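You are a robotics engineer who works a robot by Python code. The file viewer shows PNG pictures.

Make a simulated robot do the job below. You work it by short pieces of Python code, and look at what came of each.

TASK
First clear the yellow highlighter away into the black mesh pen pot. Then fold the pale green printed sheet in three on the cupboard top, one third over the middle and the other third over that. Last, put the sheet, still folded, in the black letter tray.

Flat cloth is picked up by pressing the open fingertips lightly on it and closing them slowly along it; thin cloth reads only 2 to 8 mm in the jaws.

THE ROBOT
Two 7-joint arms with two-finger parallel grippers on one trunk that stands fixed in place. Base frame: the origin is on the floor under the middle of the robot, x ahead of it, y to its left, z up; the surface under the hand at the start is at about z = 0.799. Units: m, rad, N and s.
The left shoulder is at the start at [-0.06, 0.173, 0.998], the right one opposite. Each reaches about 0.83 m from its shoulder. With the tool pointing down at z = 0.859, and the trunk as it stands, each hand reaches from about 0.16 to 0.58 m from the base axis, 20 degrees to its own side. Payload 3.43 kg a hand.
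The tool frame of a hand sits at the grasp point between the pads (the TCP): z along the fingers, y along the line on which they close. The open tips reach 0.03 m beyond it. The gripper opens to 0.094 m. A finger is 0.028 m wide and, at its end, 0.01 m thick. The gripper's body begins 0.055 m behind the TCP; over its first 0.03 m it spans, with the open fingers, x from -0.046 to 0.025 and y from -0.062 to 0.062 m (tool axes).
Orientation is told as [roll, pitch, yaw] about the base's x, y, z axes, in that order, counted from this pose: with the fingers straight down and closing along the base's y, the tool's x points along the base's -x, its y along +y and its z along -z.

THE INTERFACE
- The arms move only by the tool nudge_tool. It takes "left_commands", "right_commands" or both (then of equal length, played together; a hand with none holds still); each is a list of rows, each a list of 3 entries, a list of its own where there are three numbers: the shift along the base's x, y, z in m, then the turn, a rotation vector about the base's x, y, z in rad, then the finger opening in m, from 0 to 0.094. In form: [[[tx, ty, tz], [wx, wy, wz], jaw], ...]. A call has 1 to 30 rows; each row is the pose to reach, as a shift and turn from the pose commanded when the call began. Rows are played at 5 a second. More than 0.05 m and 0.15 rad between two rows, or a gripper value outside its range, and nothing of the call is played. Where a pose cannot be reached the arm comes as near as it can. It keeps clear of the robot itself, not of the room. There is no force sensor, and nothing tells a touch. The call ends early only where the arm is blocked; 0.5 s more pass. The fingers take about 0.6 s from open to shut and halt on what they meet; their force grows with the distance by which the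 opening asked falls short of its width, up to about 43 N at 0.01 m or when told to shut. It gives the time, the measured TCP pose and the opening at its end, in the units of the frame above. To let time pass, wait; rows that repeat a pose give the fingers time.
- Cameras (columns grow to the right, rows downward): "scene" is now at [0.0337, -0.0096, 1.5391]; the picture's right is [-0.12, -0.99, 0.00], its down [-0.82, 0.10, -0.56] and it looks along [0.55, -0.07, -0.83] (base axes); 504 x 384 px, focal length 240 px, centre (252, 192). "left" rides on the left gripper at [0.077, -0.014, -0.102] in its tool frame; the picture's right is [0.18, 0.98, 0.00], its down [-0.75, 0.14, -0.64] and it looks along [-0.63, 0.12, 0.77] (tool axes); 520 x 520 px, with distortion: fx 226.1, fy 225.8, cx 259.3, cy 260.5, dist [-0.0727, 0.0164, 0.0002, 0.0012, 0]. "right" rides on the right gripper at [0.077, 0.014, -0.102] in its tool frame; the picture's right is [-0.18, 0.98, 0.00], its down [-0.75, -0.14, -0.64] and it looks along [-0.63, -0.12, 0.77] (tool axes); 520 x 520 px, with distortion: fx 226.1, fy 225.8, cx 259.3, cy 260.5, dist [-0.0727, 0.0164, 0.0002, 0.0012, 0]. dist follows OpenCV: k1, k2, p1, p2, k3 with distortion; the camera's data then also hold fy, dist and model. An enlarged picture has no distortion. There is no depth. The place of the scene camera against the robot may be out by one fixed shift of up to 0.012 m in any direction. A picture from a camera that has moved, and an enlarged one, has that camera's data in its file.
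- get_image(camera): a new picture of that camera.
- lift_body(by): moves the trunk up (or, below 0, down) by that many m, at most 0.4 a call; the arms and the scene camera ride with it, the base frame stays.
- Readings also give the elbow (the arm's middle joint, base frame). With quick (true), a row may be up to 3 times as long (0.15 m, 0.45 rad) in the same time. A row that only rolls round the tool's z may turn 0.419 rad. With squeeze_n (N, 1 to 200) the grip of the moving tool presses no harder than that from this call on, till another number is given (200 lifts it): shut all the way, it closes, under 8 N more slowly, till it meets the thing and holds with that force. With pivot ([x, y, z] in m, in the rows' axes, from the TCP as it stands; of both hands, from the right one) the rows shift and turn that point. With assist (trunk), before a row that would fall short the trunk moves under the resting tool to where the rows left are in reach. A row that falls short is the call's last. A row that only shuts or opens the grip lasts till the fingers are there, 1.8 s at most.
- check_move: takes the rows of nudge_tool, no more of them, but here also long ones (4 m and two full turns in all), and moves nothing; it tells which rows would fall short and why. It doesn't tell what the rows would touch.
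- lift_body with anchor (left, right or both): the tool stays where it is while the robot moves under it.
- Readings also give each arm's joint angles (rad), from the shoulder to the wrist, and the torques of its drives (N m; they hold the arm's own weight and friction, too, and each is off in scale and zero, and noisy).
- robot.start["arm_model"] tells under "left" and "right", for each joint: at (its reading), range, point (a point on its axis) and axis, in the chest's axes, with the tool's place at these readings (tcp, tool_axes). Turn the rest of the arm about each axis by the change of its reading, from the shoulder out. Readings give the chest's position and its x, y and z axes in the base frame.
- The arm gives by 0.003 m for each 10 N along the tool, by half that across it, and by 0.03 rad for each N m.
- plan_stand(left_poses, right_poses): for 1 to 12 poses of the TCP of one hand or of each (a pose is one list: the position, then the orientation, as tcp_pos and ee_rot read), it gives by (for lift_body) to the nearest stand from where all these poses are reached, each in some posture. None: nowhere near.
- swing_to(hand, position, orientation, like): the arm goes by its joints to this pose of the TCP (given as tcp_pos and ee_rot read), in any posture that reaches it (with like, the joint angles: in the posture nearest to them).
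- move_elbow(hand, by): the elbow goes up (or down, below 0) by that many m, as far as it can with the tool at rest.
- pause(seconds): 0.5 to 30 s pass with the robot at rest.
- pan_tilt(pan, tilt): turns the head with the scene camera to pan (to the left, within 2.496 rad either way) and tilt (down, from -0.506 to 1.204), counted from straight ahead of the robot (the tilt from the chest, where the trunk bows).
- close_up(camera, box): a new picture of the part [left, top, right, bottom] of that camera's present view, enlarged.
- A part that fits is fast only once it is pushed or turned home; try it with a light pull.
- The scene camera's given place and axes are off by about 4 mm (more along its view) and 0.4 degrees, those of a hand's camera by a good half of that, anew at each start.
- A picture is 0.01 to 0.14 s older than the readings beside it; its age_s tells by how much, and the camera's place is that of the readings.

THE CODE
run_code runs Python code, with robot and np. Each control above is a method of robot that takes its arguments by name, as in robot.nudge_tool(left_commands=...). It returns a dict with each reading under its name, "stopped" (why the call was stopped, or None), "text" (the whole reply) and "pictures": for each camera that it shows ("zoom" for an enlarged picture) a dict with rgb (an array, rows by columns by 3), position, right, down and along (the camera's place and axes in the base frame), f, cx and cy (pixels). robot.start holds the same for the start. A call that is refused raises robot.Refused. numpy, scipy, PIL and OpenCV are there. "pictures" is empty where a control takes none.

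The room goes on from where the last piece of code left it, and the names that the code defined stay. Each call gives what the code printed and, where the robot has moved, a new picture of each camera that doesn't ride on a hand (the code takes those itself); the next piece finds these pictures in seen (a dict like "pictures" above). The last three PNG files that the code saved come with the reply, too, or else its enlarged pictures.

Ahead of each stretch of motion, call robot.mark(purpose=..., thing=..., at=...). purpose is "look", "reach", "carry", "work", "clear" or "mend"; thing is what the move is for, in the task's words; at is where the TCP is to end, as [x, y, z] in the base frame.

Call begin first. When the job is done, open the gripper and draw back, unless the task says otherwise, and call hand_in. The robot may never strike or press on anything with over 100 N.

Request:
begin()

```text
The code runs in /workdir/runs/start0.
time: 0.0
left_tcp_pos: [0.286, 0.0803, 1.1647]
left_ee_rot: [0.0, 0.001, 0.001]
left_opening: 0.0942
left_joint angles: [-0.726, 0.117, -0.056, 1.421, -0.361, 1.698, 0.614]
left_joint torques: [-1.85, -6.48, 2.64, -5.51, 0.07, -0.02, -0.02]
left_elbow: [0.0425, 0.2396, 1.299]
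right_tcp_pos: [0.3153, -0.1802, 1.1789]
right_ee_rot: [0.001, 0.002, -0.001]
right_opening: 0.0939
right_joint angles: [-0.3, 0.082, 0.143, 1.286, -0.398, 1.772, 0.337]
right_joint torques: [-2.88, -7.86, 2.72, -4.69, 0.03, -0.02, 0.11]
right_elbow: [0.0421, -0.2608, 1.2937]
trunk travel left (down, up): [-0.275, 0.06]
chest position: [-0.0884, -0.0003, 1.0024]
chest axes: [[0.9891, -0.0002, -0.1472], [0.0002, 1.0, 0.0], [0.1472, 0.0, 0.9891]]
head pan, tilt: [-0.122, 0.979]
at 0 s; pictures: scene
```

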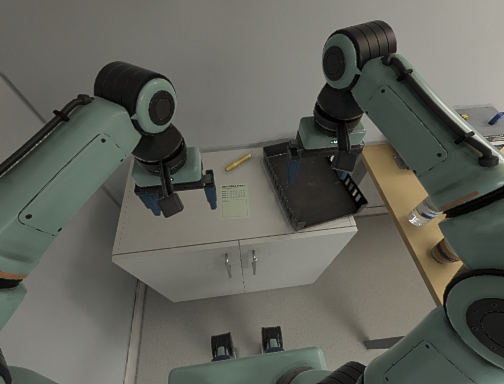

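```python
from PIL import Image
import json
def save(p,name,scale=1):
    im=Image.fromarray(p['rgb'])
    if scale!=1: im=im.resize((int(im.width*scale),int(im.height*scale)),Image.LANCZOS)
    im.save(name)
print(robot.start.keys())
print({k:v for k,v in robot.start['pictures']['scene'].items() if k!='rgb'})
print(robot.start['arm_model'])
z=robot.close_up(camera='scene',box=[100,110,380,310]); Z0=z['pictures']['zoom']; save(Z0,'z.png')
print({k:v for k,v in Z0.items() if k!='rgb'},Z0['rgb'].shape)
L0=robot.get_image(camera='left')['pictures']['left']; save(L0,'l.png',2)
R0=robot.get_image(camera='right')['pictures']['right']; save(R0,'r.png',2)
print({k:v for k,v in L0.items() if k!='rgb'})
```

```text
dict_keys(['stopped', 'text', 'time', 'left_tcp_pos', 'left_ee_rot', 'left_opening', 'left_joint angles', 'left_joint torques', 'left_elbow', 'right_tcp_pos', 'right_ee_rot', 'right_opening', 'right_joint angles', 'right_joint torques', 'right_elbow', 'trunk travel left (down, up)', 'chest position', 'chest axes', 'head pan, tilt', 'pictures', 'arm_model'])
{'position': array([ 0.0337, -0.0096,  1.5391]), 'right': array([-0.1224, -0.9925,  0.    ]), 'down': array([-0.8241,  0.1017, -0.5573]), 'along': array([ 0.5531, -0.0682, -0.8303]), 'f': 240.2, 'cx': 252.0, 'cy': 192.0, 'age_s': 0.036}
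{'left': {'at': [-0.72676, 0.11606, -0.05637, 1.42052, -0.36181, 1.69838, 0.61436], 'range': [[-2.25147, 2.25147], [-1.46608, 2.05949], [-2.56563, 2.56563], [0.03491, 2.56563], [-2.86234, 2.86234], [-2.00713, 2.00713], [-3.00197, 3.00197]], 'point': [[0.03, 0.1192, -0.1485], [0.03, 0.1734, 0.0], [0.0384, 0.1994, 0.0928], [0.0855, 0.238, 0.313], [0.159, 0.1962, 0.3695], [0.3174, 0.0805, 0.4191], [0.3277, 0.0805, 0.3499]], 'axis': [[0.0, 0.3429, 0.9394], [0.6644, 0.7021, -0.2563], [-0.0866, -0.2683, -0.9595], [0.6215, 0.7382, -0.2625], [-0.7828, 0.5719, -0.2453], [0.5703, 0.8171, 0.0848], [-0.1473, 0.0002, 0.9891]], 'slides': [False, False, False, False, False, False, False], 'tcp': [0.3476, 0.0805, 0.2163], 'tool_axes': [[-0.9891, 0.0002, -0.1473], [0.0002, 1.0, -0.0002], [0.1473, -0.0002, -0.9891]]}, 'right': {'at': [-0.30089, 0.08255, 0.14364, 1.28613, -0.39863, 1.77064, 0.33737], 'range': [[-2.25147, 2.25147], [-1.46608, 2.05949], [-2.56563, 2.56563], [0.03491, 2.56563], [-2.86234, 2.86234], [-2.00713, 2.00713], [-3.00197, 3.00197]], 'point': [[0.03, -0.1192, -0.1485], [0.03, -0.1734, 0.0], [0.0376, -0.2043, 0.0914], [0.0873, -0.2609, 0.307], [0.1654, -0.2452, 0.3702], [0.3446, -0.1796, 0.4375], [0.3549, -0.1796, 0.3683]], 'axis': [[0.0, 0.3429, -0.9394], [-0.2963, 0.8972, 0.3275], [0.0788, -0.3188, 0.9446], [-0.4295, 0.8442, 0.3207], [0.8856, 0.3241, 0.3328], [-0.3271, 0.9437, -0.0487], [0.1475, 0.0001, -0.9891]], 'slides': [False, False, False, False, False, False, False], 'tcp': [0.3748, -0.1796, 0.2348], 'tool_axes': [[-0.9891, 0.0004, -0.1475], [0.0003, 1.0, 0.0001], [0.1475, 0.0001, -0.9891]]}}
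{'position': array([ 0.0337, -0.0096,  1.5391]), 'right': array([-0.1224, -0.9925,  0.    ]), 'down': array([-0.8241,  0.1017, -0.5573]), 'along': array([ 0.5531, -0.0682, -0.8303]), 'f': 432.4, 'cx': 273.6, 'cy': 159.6, 'age_s': 0.036} (384, 504, 3)
{'position': array([0.2094, 0.0671, 1.2661]), 'right': array([-0.1827,  0.9832, -0.0012]), 'down': array([0.7537, 0.1408, 0.642 ]), 'along': array([ 0.6313,  0.1164, -0.7667]), 'f': 226.1, 'cx': 259.3, 'cy': 260.5, 'fy': 225.8, 'dist': array([-0.0727,  0.0164,  0.0002,  0.0012,  0.    ]), 'model': 'radial', 'age_s': 0.041}
at 0 s; pictures: z.png, l.png, r.png
```

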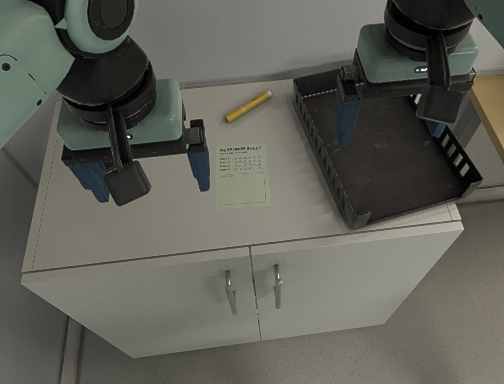

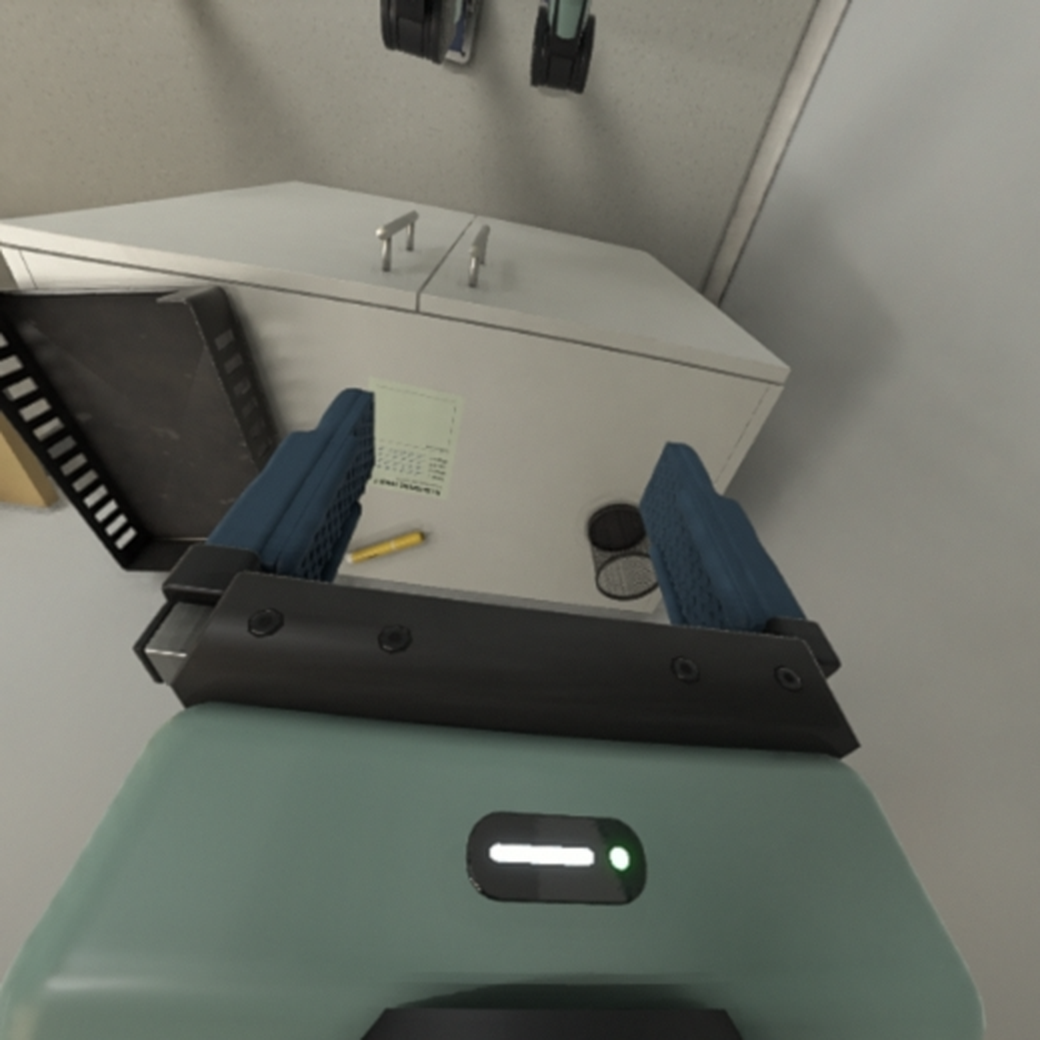

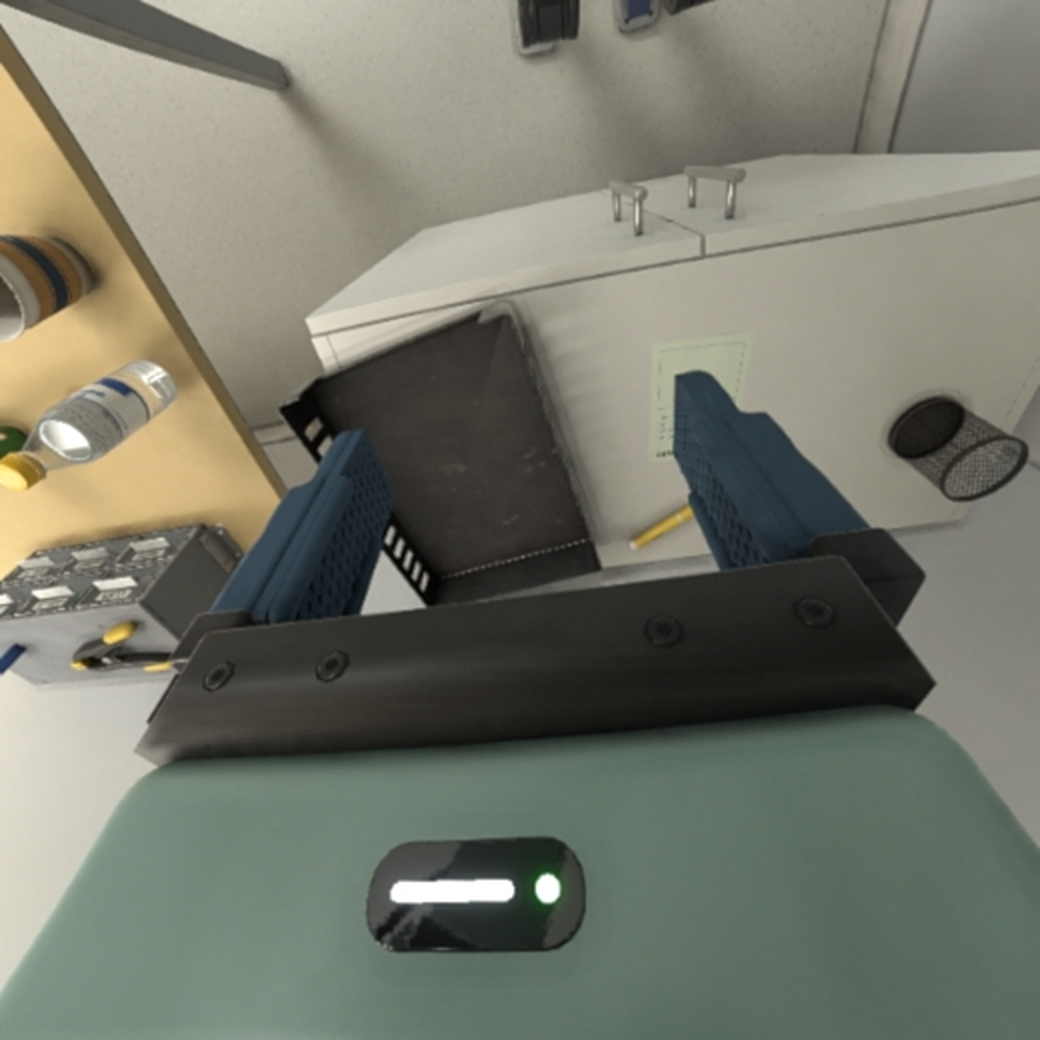

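```python
import cv2
def ray(p,u,v):
    if 'dist' in p and p.get('dist') is not None and np.any(p['dist']):
        K=np.array([[p['f'],0,p['cx']],[0,p.get('fy',p['f']),p['cy']],[0,0,1]])
        x,y=cv2.undistortPoints(np.array([[[u,v]]],float),K,np.array(p['dist'],float))[0,0]
    else:
        x=(u-p['cx'])/p['f']; y=(v-p['cy'])/p.get('fy',p['f'])
    d=np.array(p['along'])+x*np.array(p['right'])+y*np.array(p['down'])
    return np.array(p['position']),d/np.linalg.norm(d)
def onz(p,u,v,z=0.799):
    o,d=ray(p,u,v); return o+d*(z-o[2])/d[2]
def proj(p,X):
    X=np.array(X,float)-p['position']
    x=X@p['right']/(X@p['along']); y=X@p['down']/(X@p['along'])
    if 'dist' in p and p.get('dist') is not None:
        k1,k2,p1,p2,k3=p['dist']; r2=x*x+y*y; k=1+k1*r2+k2*r2*r2
        x,y=x*k+2*p1*x*y+p2*(r2+2*x*x), y*k+p1*(r2+2*y*y)+2*p2*x*y
    return np.array([p['cx']+p['f']*x,p['cy']+p.get('fy',p['f'])*y])
def tri(*obs):
    A=np.zeros((3,3));b=np.zeros(3);rs=[]
    for p,u,v in obs:
        o,d=ray(p,u,v);M=np.eye(3)-np.outer(d,d);A+=M;b+=M@o;rs.append((o,M))
    X=np.linalg.solve(A,b)
    return X,[round(float(np.linalg.norm(M@(X-o))),4) for o,M in rs]
def zoom(cam,box,name=None,s=2):
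    p=robot.close_up(camera=cam,box=box)['pictures']['zoom']
    if name: save(p,name,s)
    return p
np.set_printoptions(precision=4,suppress=True)
Zs=zoom('scene',[185,145,290,225],'z.png')
Zl=zoom('left',[160,175,280,295],'l.png')
Zr=zoom('right',[295,160,415,280],'r.png')
for p in (Zs,Zl,Zr): print({k:v for k,v in p.items() if k!='rgb'},p['rgb'].shape)
```

```text
{'position': array([ 0.0337, -0.0096,  1.5391]), 'right': array([-0.1224, -0.9925,  0.    ]), 'down': array([-0.8241,  0.1017, -0.5573]), 'along': array([ 0.5531, -0.0682, -0.8303]), 'f': 1153.0, 'cx': 321.6, 'cy': 225.6, 'age_s': 0.036} (384, 504, 3)
{'position': array([0.2094, 0.0671, 1.2661]), 'right': array([-0.1827,  0.9832, -0.0012]), 'down': array([0.7537, 0.1408, 0.642 ]), 'along': array([ 0.6313,  0.1164, -0.7667]), 'f': 956.5, 'cx': 431.4, 'cy': 371.5, 'age_s': 0.041} (520, 520, 3)
{'position': array([ 0.2383, -0.1658,  1.2808]), 'right': array([0.1844, 0.9829, 0.0025]), 'down': array([ 0.7528, -0.1428,  0.6425]), 'along': array([ 0.6319, -0.1165, -0.7662]), 'f': 928.0, 'cx': -147.0, 'cy': 434.4, 'age_s': 0.028} (520, 520, 3)
at 0 s; pictures: z.png, l.png, r.png
```

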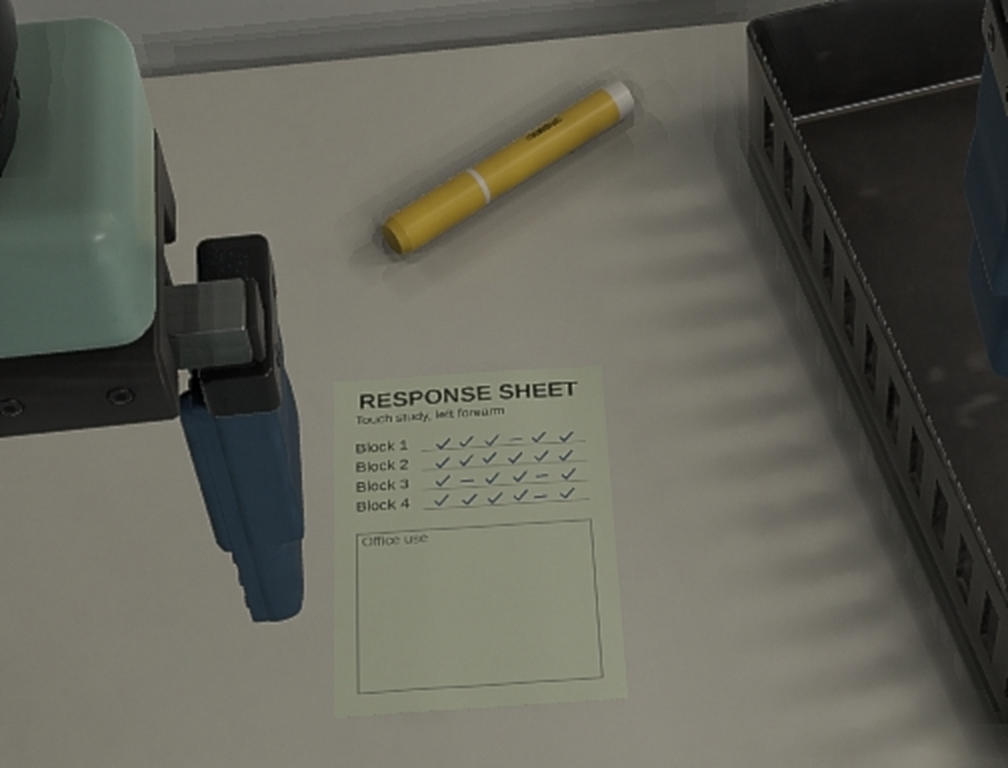

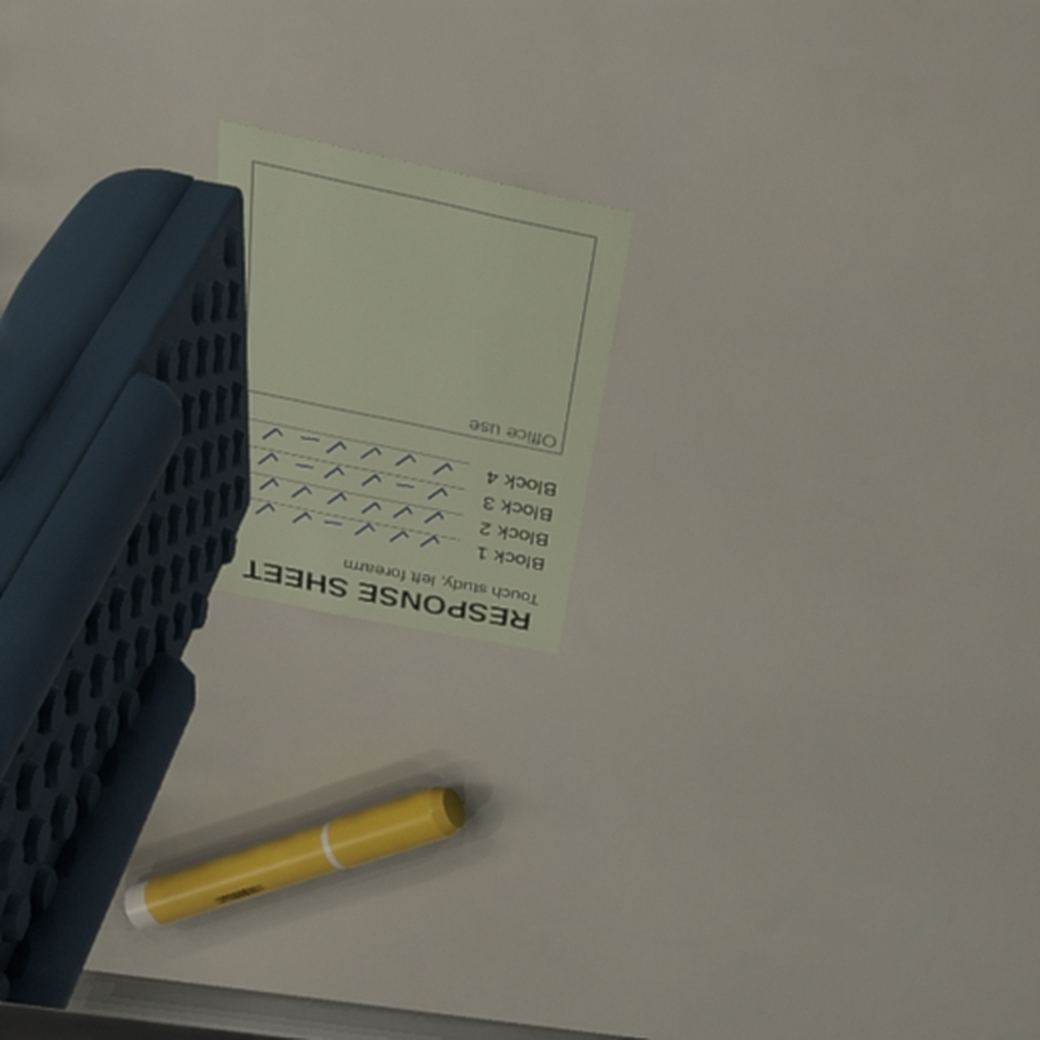

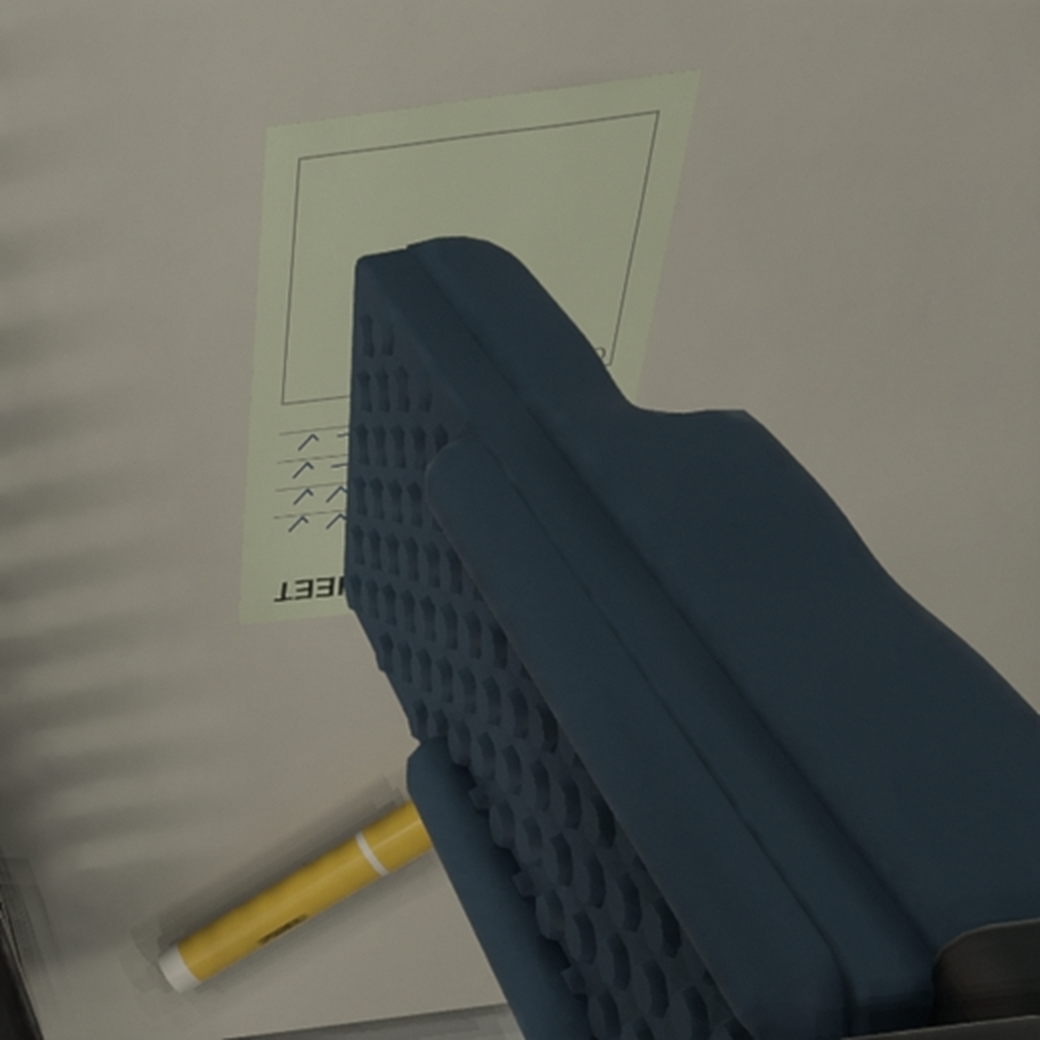

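```python
def h(p,u,v): return (p,u/2-0.25,v/2-0.25)
C={'NR':[h(Zs,627,698),h(Zl,219,121),h(Zr,267,127)],
'NL':[h(Zs,334,717),h(Zl,634,212),h(Zr,701,70)],
'FL':[h(Zs,333,381),h(Zl,558,654)],
'FR':[h(Zs,602,366),h(Zr,240,625)],
'boxNR':[h(Zs,603,677),h(Zl,253,161),h(Zr,299,158)],
'boxNL':[h(Zs,357.5,693),h(Zl,597,237),h(Zr,659,111)],
'hl_white':[h(Zs,626,95),h(Zl,130,907),h(Zr,168,976)],
'hl_cap':[h(Zs,395,238),h(Zl,453,809)],
'hl_ring':[h(Zs,479,186),h(Zl,334,845),h(Zr,372,854)]}
for k,o in C.items():
    print(k,*tri(*o),[onz(*x)[:2] for x in o])
Pl=zoom('left',[275,235,355,315],'l.png')
Pr=zoom('right',[435,180,520,265],'r.png')
Ts=zoom('scene',[250,125,385,240],'z.png')
```

```text
NR [ 0.4189 -0.054   0.8054] [0.0031, 0.0025, 0.0016] [array([ 0.4213, -0.0513]), array([ 0.4238, -0.0577]), array([ 0.4204, -0.0539])]
NL [0.4238 0.05   0.8064] [0.0035, 0.0029, 0.0009] [array([0.4265, 0.0539]), array([0.4288, 0.047 ]), array([0.4263, 0.0524])]
FL [0.5352 0.0428 0.8522] [0.0008, 0.0008] [array([0.5751, 0.0472]), array([0.576 , 0.0395])]
FR [ 0.5751 -0.0595  0.7915] [0.0003, 0.0003] [array([ 0.5693, -0.059 ]), array([ 0.5703, -0.061 ])]
boxNR [ 0.4281 -0.0461  0.8054] [0.0028, 0.0022, 0.0014] [array([ 0.4308, -0.0437]), array([ 0.4328, -0.0495]), array([ 0.4299, -0.0458])]
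boxNL [0.4322 0.0412 0.8065] [0.0034, 0.0028, 0.001] [array([0.4352, 0.0451]), array([0.4374, 0.0383]), array([0.4348, 0.0435])]
hl_white [ 0.696  -0.0879  0.8161] [0.0041, 0.0029, 0.0023] [array([ 0.7116, -0.0855]), array([ 0.7122, -0.096 ]), array([ 0.7151, -0.0867])]
hl_cap [0.6095 0.0162 0.8399] [0.0012, 0.0012] [array([0.6445, 0.0184]), array([0.6463, 0.0108])]
hl_ring [ 0.6542 -0.0217  0.8159] [0.0036, 0.0025, 0.0017] [array([ 0.6682, -0.0183]), array([ 0.6698, -0.0274]), array([ 0.6708, -0.0176])]
at 0 s; pictures: l.png, r.png, z.png
```

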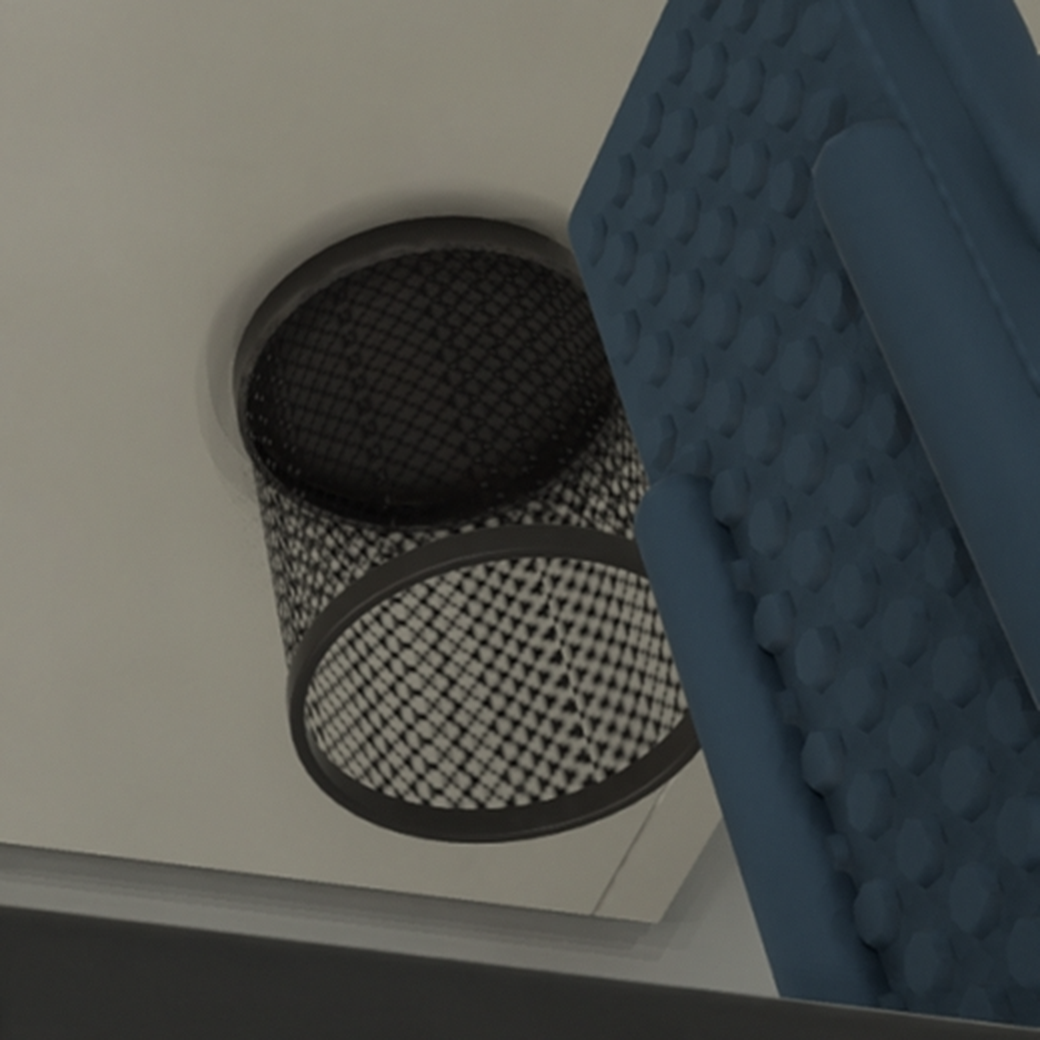

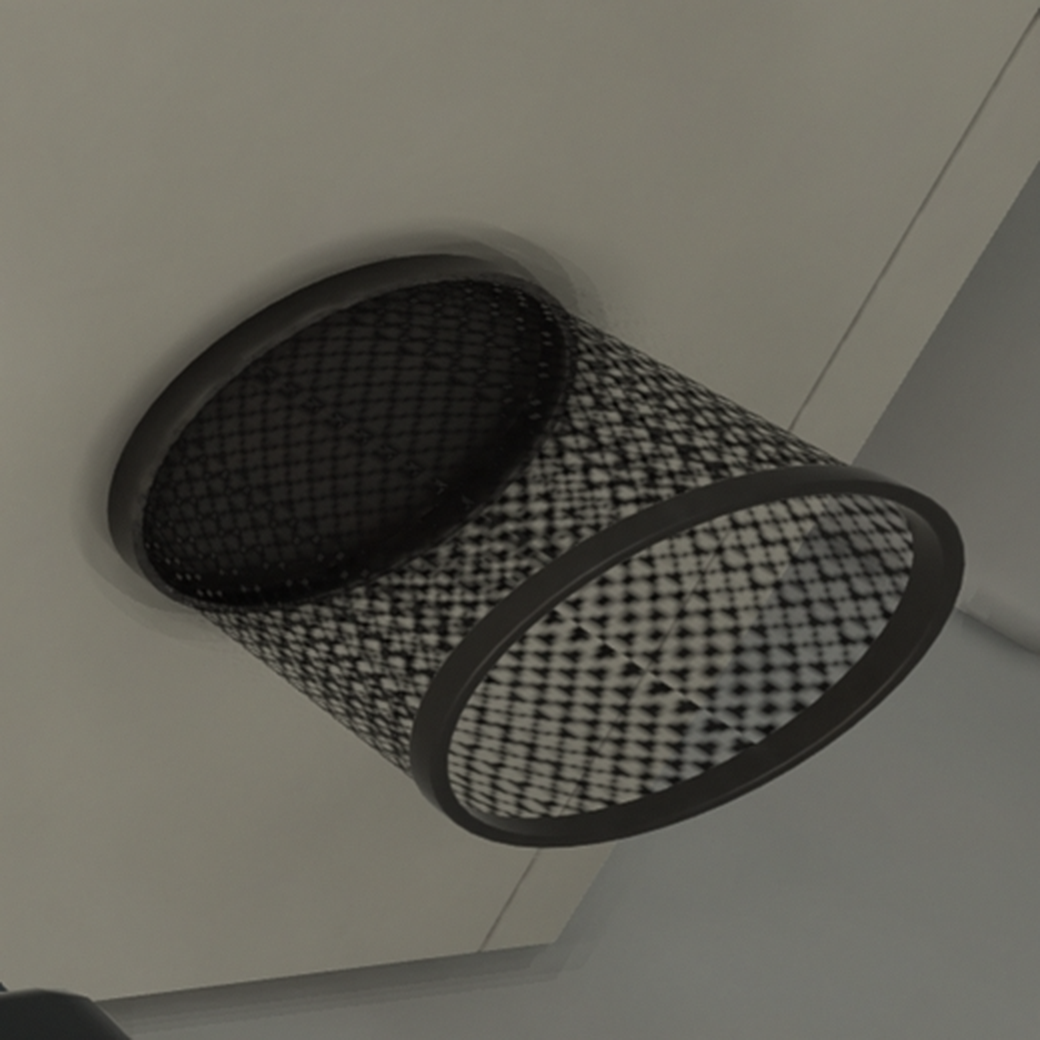

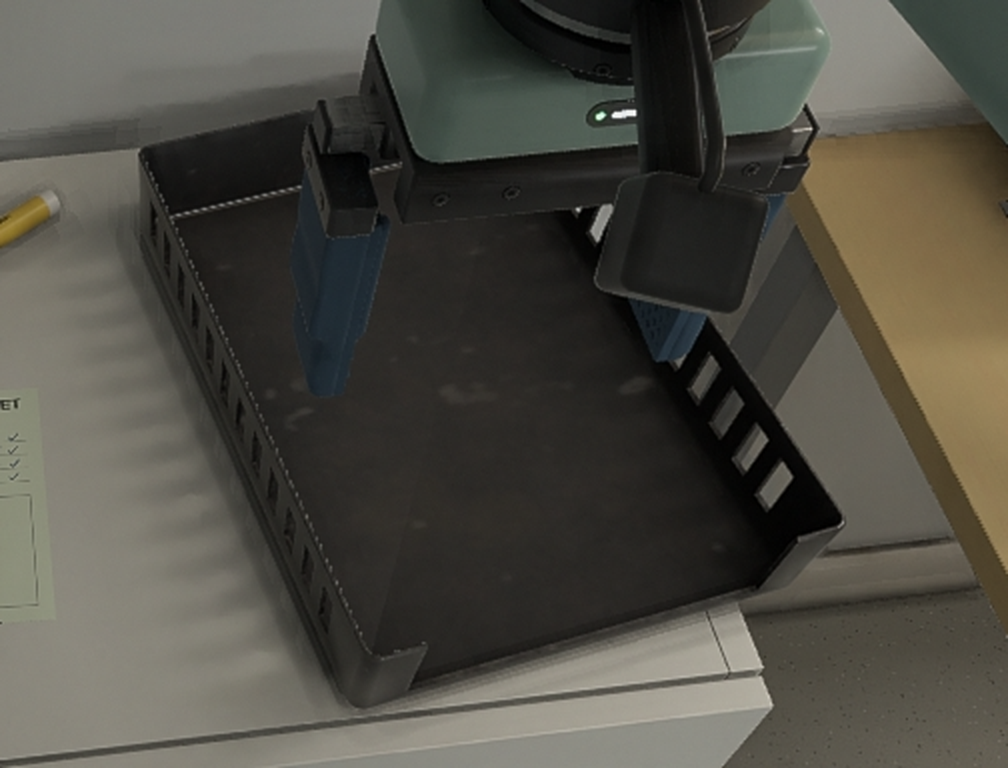

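```python
from scipy.optimize import least_squares
from scipy.spatial.transform import Rotation as Rot
def circ(pts,z):
    P=np.array([onz(*p,z)[:2] for p in pts])
    r=least_squares(lambda x:np.linalg.norm(P-x[:2],axis=1)-x[2],[*P.mean(0),0.04]); return r.x,np.abs(r.fun).max()
topl=[h(Pl,*q) for q in [(290,715),(320,785),(400,832),(480,842),(600,817),(690,760)]]
topr=[h(Pr,*q) for q in [(964,565),(920,665),(800,765),(650,832),(540,847),(450,820)]]
botl=[h(Pl,*q) for q in [(233,385),(260,303),(340,243),(450,215),(540,230)]]
botr=[h(Pr,*q) for q in [(108,510),(150,405),(260,310),(400,256),(480,260)]]
for z in (0.88,0.89,0.9,0.91): print(z,circ(topl,z),circ(topr,z))
print(circ(botl,.799),circ(botr,.799))
for n,q,z in [('near left bottom',(358,708),.799),('near right bottom',(775,592),.799),('near left top',(378,660),.86),('far left top',(140,150),.86),('near right top',(843,522),.86),('far left floor',(172,217),.803)]:
    print(n,onz(*h(Ts,*q),z))
print('cupboard',onz(Z0,22,284),onz(Z0,463,228),onz(Z0,22,273),onz(*h(Zs,150,77)),onz(*h(Zs,740,22)),onz(*h(Pl,660,922)),onz(*h(Pr,555,942)))
print('hl',onz(*h(Zs,626,95),.807),onz(*h(Zs,395,238),.807),onz(*h(Zl,130,907),.807),onz(*h(Zl,453,809),.807))
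print(np.linalg.norm(onz(*h(Zs,470,168),.807)-onz(*h(Zs,489,204),.807)))
print(robot.start['text'])
```

```text
0.88 (array([0.5941, 0.279 , 0.0424]), np.float64(0.00024023603850609893)) (array([0.5948, 0.3015, 0.0434]), np.float64(0.0004896656325921248))
0.89 (array([0.5841, 0.2735, 0.0413]), np.float64(0.00023401391887514778)) (array([0.5859, 0.2898, 0.0423]), np.float64(0.0004774484257116865))
0.9 (array([0.5741, 0.268 , 0.0402]), np.float64(0.0002277917991989481)) (array([0.577 , 0.2782, 0.0413]), np.float64(0.0004652312187137797))
0.91 (array([0.5642, 0.2625, 0.0391]), np.float64(0.00022156967956742102)) (array([0.5681, 0.2665, 0.0402]), np.float64(0.00045301401173092337))
(array([0.5799, 0.2718, 0.0416]), np.float64(0.00038220131672279944)) (array([0.5787, 0.2807, 0.0409]), np.float64(0.000124702746948549))
near left bottom [ 0.3531 -0.1958  0.799 ]
near right bottom [ 0.391  -0.4274  0.799 ]
near left top [ 0.3495 -0.1952  0.86  ]
far left top [ 0.6883 -0.1331  0.86  ]
near right top [ 0.3953 -0.4408  0.86  ]
far left floor [ 0.685  -0.1546  0.803 ]
cupboard [0.323  0.3928 0.799 ] [ 0.3311 -0.4019  0.799 ] [0.3431 0.3966 0.799 ] [0.7473 0.1182 0.799 ] [ 0.7484 -0.1406  0.799 ] [0.7466 0.3891 0.799 ] [0.7526 0.4029 0.799 ]
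hl [ 0.7042 -0.0847  0.807 ] [0.6379 0.0181 0.807 ] [ 0.7036 -0.0932  0.807 ] [0.6388 0.0118 0.807 ]
0.021308054893609093
time: 0.0
left_tcp_pos: [0.286, 0.0803, 1.1647]
left_ee_rot: [0.0, 0.001, 0.001]
left_opening: 0.0942
left_joint angles: [-0.726, 0.117, -0.056, 1.421, -0.361, 1.698, 0.614]
left_joint torques: [-1.85, -6.48, 2.64, -5.51, 0.07, -0.02, -0.02]
left_elbow: [0.0425, 0.2396, 1.299]
right_tcp_pos: [0.3153, -0.1802, 1.1789]
right_ee_rot: [0.001, 0.002, -0.001]
right_opening: 0.0939
right_joint angles: [-0.3, 0.082, 0.143, 1.286, -0.398, 1.772, 0.337]
right_joint torques: [-2.88, -7.86, 2.72, -4.69, 0.03, -0.02, 0.11]
right_elbow: [0.0421, -0.2608, 1.2937]
trunk travel left (down, up): [-0.275, 0.06]
chest position: [-0.0884, -0.0003, 1.0024]
chest axes: [[0.9891, -0.0002, -0.1472], [0.0002, 1.0, 0.0], [0.1472, 0.0, 0.9891]]
head pan, tilt: [-0.122, 0.979]
at 0 s; pictures: none, as the robot has not moved
```

```python
R0m=np.diag([-1.,1,-1])
def rpy2R(e): return Rot.from_euler('xyz',e).as_matrix()@R0m
def R2rpy(R): return Rot.from_matrix(R@R0m.T).as_euler('xyz')
def Rax(a,t): a=np.array(a,float); return Rot.from_rotvec(a/np.linalg.norm(a)*t).as_matrix()
def mkR(z,x):
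    z=np.array(z,float);z/=np.linalg.norm(z);x=np.array(x,float);x-=z*(x@z);x/=np.linalg.norm(x)
    return np.stack([x,np.cross(z,x),z],1)
AM=robot.start['arm_model']; S=dict(robot.start)
def fk(hand,q,st=None):
    st=st or S; m=AM[hand]; R=np.eye(3); t=np.zeros(3); pts=[];axs=[]
    for i in range(7):
        p=np.array(m['point'][i]);a=np.array(m['axis'][i])
        pts.append(R@p+t);axs.append(R@a)
        Ri=Rax(a,q[i]-m['at'][i]); t=R@(p-Ri@p)+t; R=R@Ri
    Cc=np.array(st['chest axes']).T; c=np.array(st['chest position'])
    return Cc@(R@np.array(m['tcp'])+t)+c, Cc@R@np.array(m['tool_axes']).T, np.array(pts)@Cc.T+c, np.array(axs)@Cc.T
print(fk('left',S['left_joint angles']))
def ik(hand,p,R,q0,st=None,w=0.01):
    rg=np.array(AM[hand]['range']); q0=np.clip(q0,rg[:,0]+.03,rg[:,1]-.03)
    def f(q):
        P,Rr,_,_=fk(hand,q,st); return np.r_[(P-p)*5,Rot.from_matrix(Rr@R.T).as_rotvec(),w*(q-q0)]
    r=least_squares(f,q0,bounds=(rg[:,0]+.02,rg[:,1]-.02)); return r.x,np.linalg.norm(r.fun[:3])/5,np.linalg.norm(r.fun[3:6])
ez=np.array([0,0,1.]);ex=np.array([1.,0,0]);ey=np.array([0,1.,0])
cap=np.array([0.638,0.015,0.808]);wh=np.array([0.704,-0.088,0.808]);d=(wh-cap)/np.linalg.norm(wh-cap)
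for a in (0,20,35,45):
  for sg in (1,-1):
    A=np.radians(a);z=-np.cos(A)*ez+np.sin(A)*d;R=mkR(z,sg*d)
    p=cap+d*0.025-z*0.015
    print(a,sg,robot.plan_stand(left_poses=[list(p)+list(R2rpy(R))])['text'],ik('left',p,R,S['left_joint angles']))
```

```text
(array([0.2873, 0.0799, 1.1647]), array([[-1.    ,  0.001 , -0.0012],
       [ 0.001 ,  1.    , -0.0002],
       [ 0.0012, -0.0002, -1.    ]]), array([[-0.0806,  0.1189,  0.8511],
       [-0.0587,  0.1731,  0.998 ],
       [-0.0366,  0.199 ,  1.0885],
       [ 0.0425,  0.2375,  1.2994],
       [ 0.1236,  0.1956,  1.3443],
       [ 0.2876,  0.0799,  1.3697],
       [ 0.2875,  0.0799,  1.2998]]), array([[ 0.1383,  0.3429,  0.9292],
       [ 0.619 ,  0.7024, -0.3514],
       [-0.2277, -0.2677, -0.9363],
       [ 0.5759,  0.7383, -0.3512],
       [-0.8103,  0.5723, -0.1259],
       [ 0.5769,  0.8168, -0.0008],
       [ 0.0012,  0.0002,  1.    ]]))
0 1 by: None (array([-0.3171,  1.3818, -0.2022,  0.2286, -0.1835,  1.2177,  2.4099]), np.float64(0.054112297045420886), np.float64(0.2696151723711445))
0 -1 by: None (array([-0.2978,  1.3796, -0.0246,  0.2289, -0.3649,  1.2232, -0.71  ]), np.float64(0.05408963869241703), np.float64(0.26950403816905677))
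20 1 by: None (array([-0.2249,  1.3716, -0.0485,  0.2293, -0.0664,  1.0935,  2.2958]), np.float64(0.028628463348160695), np.float64(0.1373544804087999))
20 -1 by: None (array([-0.2044,  1.3725,  0.1398,  0.2294, -0.2619,  1.0971, -0.8208]), np.float64(0.028604785120115318), np.float64(0.13723575670008734))
35 1 by: None (array([-0.1439,  1.3823,  0.0813,  0.2311,  0.0584,  1.0053,  2.1429]), np.float64(0.01189950247812587), np.float64(0.05495017256483507))
35 -1 by: None (array([-0.1221,  1.3863,  0.2825,  0.2311, -0.154 ,  1.0064, -0.9699]), np.float64(0.011873574961782022), np.float64(0.05482904690484053))
45 1 by: None (array([-0.0837,  1.3977,  0.1802,  0.2415,  0.1644,  0.9501,  1.9991]), np.float64(0.0027451920466563537), np.float64(0.01227248506626517))
45 -1 by: None (array([-0.0601,  1.4053,  0.3966,  0.2402, -0.0673,  0.9495, -1.1089]), np.float64(0.0027164073358816655), np.float64(0.012145746368922615))
at 0 s; pictures: scene
```

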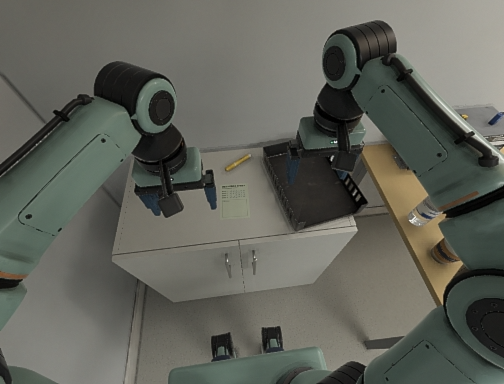

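```python
def P6(p,R): return [float(v) for v in list(p)+list(R2rpy(R))]
n=np.cross(ez,d)
for a in (40,45,50,55,60):
  for b in (0,10,20):
    A=np.radians(a);z=-np.cos(A)*ez+np.sin(A)*d;R=Rax(d,np.radians(b))@mkR(z,d)
    p=cap+d*0.022-R[:,2]*0.015
    q,e1,e2=ik('left',p,R,[-.1,1.3,0,.5,0,1,2],w=0.001)
    print(a,b,R[:,2],robot.plan_stand(left_poses=[P6(p,R)])['text'],q,round(e1,4))
print(robot.plan_stand(left_poses=[P6([0.62,0.1,0.83],R0m)]))
for x in (0.5,0.55,0.58,0.6): print(x,robot.plan_stand(left_poses=[P6([x,0.05,0.82],R0m)])['text'])
for y in (0.0,0.1,0.2,0.3):
    for roll in (0,1):
        R=mkR(ex,ey*(1 if roll else -1))
        print(y,roll,robot.plan_stand(left_poses=[P6([0.30,y,0.81],R)])['text'],robot.plan_stand(right_poses=[P6([0.30,-y,0.81],R)])['text'])
```

```text
40 0 [ 0.3468 -0.5412 -0.766 ] by: None [-0.1195  1.3899  0.0535  0.2279  0.1903  0.9892  2.0622] 0.006
40 10 [ 0.4588 -0.4694 -0.7544] by: None [-0.1227  1.2173  0.0938  0.6142  0.0759  0.6806  2.0065] 0.0
40 20 [ 0.5674 -0.3999 -0.7198] by: 0.0 [-0.1502  1.1137  0.0566  0.88    0.0111  0.394   1.9852] 0.0
45 0 [ 0.3815 -0.5954 -0.7071] by: None [-0.0866  1.4014  0.1281  0.2279  0.2203  0.9657  1.9899] 0.0017
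45 10 [ 0.4849 -0.5291 -0.6964] by: None [-0.0573  1.1886  0.1978  0.711   0.1154  0.5884  1.8954] 0.0
45 20 [ 0.5851 -0.4649 -0.6645] by: 0.0 [-0.0549  1.1097  0.2084  0.9289  0.0204  0.3296  1.8631] 0.0
50 0 [ 0.4133 -0.645  -0.6428] by: None [-0.0218  1.3195  0.2612  0.4423  0.2209  0.8246  1.8855] 0.0
50 10 [ 0.5073 -0.5848 -0.633 ] by: None [0.0184 1.185  0.3216 0.7738 0.1441 0.5225 1.7779] 0.0
50 20 [ 0.5984 -0.5264 -0.604 ] by: 0.0 [0.0503 1.1292 0.3795 0.9592 0.0093 0.2873 1.7429] 0.0
55 0 [ 0.4419 -0.6897 -0.5736] by: None [0.0427 1.2881 0.3628 0.567  0.2643 0.7294 1.7702] 0.0
55 10 [ 0.5258 -0.636  -0.5649] by: None [0.0983 1.2033 0.4577 0.8127 0.1617 0.4789 1.6582] 0.0
55 20 [ 0.6071 -0.5839 -0.539 ] by: 0.0 [ 0.1529  1.1723  0.5545  0.9725 -0.013   0.268   1.6239] 0.0
60 0 [ 0.4672 -0.7292 -0.5   ] by: None [0.1063 1.2911 0.4717 0.6347 0.3009 0.6718 1.6545] 0.0
60 10 [ 0.5403 -0.6823 -0.4924] by: None [0.1746 1.2407 0.5956 0.8318 0.1725 0.4568 1.5386] 0.0
60 20 [ 0.6112 -0.6369 -0.4698] by: 0.0 [ 0.2418  1.2344  0.7194  0.9696 -0.0306  0.2723  1.4996] 0.0
{'stopped': None, 'text': 'by: None', 'by': None, 'pictures': {}}
0.5 by: 0.0
0.55 by: None
0.58 by: None
0.6 by: None
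0.0 0 by: 0.0 by: 0.0
0.0 1 by: 0.0 by: 0.0
0.1 0 by: 0.0 by: 0.0
0.1 1 by: 0.0 by: 0.0
0.2 0 by: None by: None
0.2 1 by: None by: None
0.3 0 by: 0.0 by: 0.0
0.3 1 by: 0.0 by: 0.0
at 0 s; pictures: scene
```

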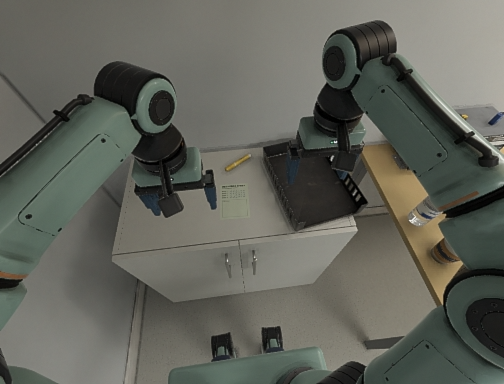

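```python
from PIL import ImageDraw
def toolpose(hand,st=None):
    st=st or S
    return np.array(st[hand+'_tcp_pos']),rpy2R(st[hand+'_ee_rot'])
def overlay(p,lines,name,s=2):
    im=Image.fromarray(p['rgb']).resize((p['rgb'].shape[1]*s,p['rgb'].shape[0]*s),Image.LANCZOS);dr=ImageDraw.Draw(im)
    for L,col in lines:
        uv=[tuple((proj(p,X)+0.5)*s) for X in L]
        if len(uv)>1: dr.line(uv,fill=col,width=1)
        else: dr.ellipse([uv[0][0]-3,uv[0][1]-3,uv[0][0]+3,uv[0][1]+3],outline=col)
    im.save(name)
def fingerlines(hand,st=None):
    st=st or S
    p,R=toolpose(hand,st);o=st[hand+'_opening']/2;out=[]
    for sg in (1,-1):
        for z,col in ((0.03,'red'),(0.015,'orange'),(0,'yellow'),(-0.03,'cyan')):
            out.append(([p+R@np.array([x,sg*y,z]) for x,y in ((-.014,o),(.014,o),(.014,o+.01),(-.014,o+.01),(-.014,o))],col))
    return out
F1=zoom('left',[90,180,210,300]);overlay(F1,fingerlines('left'),'l.png')
F2=zoom('left',[305,205,425,325]);overlay(F2,fingerlines('left'),'r.png')
F3=zoom('scene',[130,160,225,232]);overlay(F3,fingerlines('left'),'z.png')
```

```text
at 0 s; pictures: l.png, r.png, z.png
```

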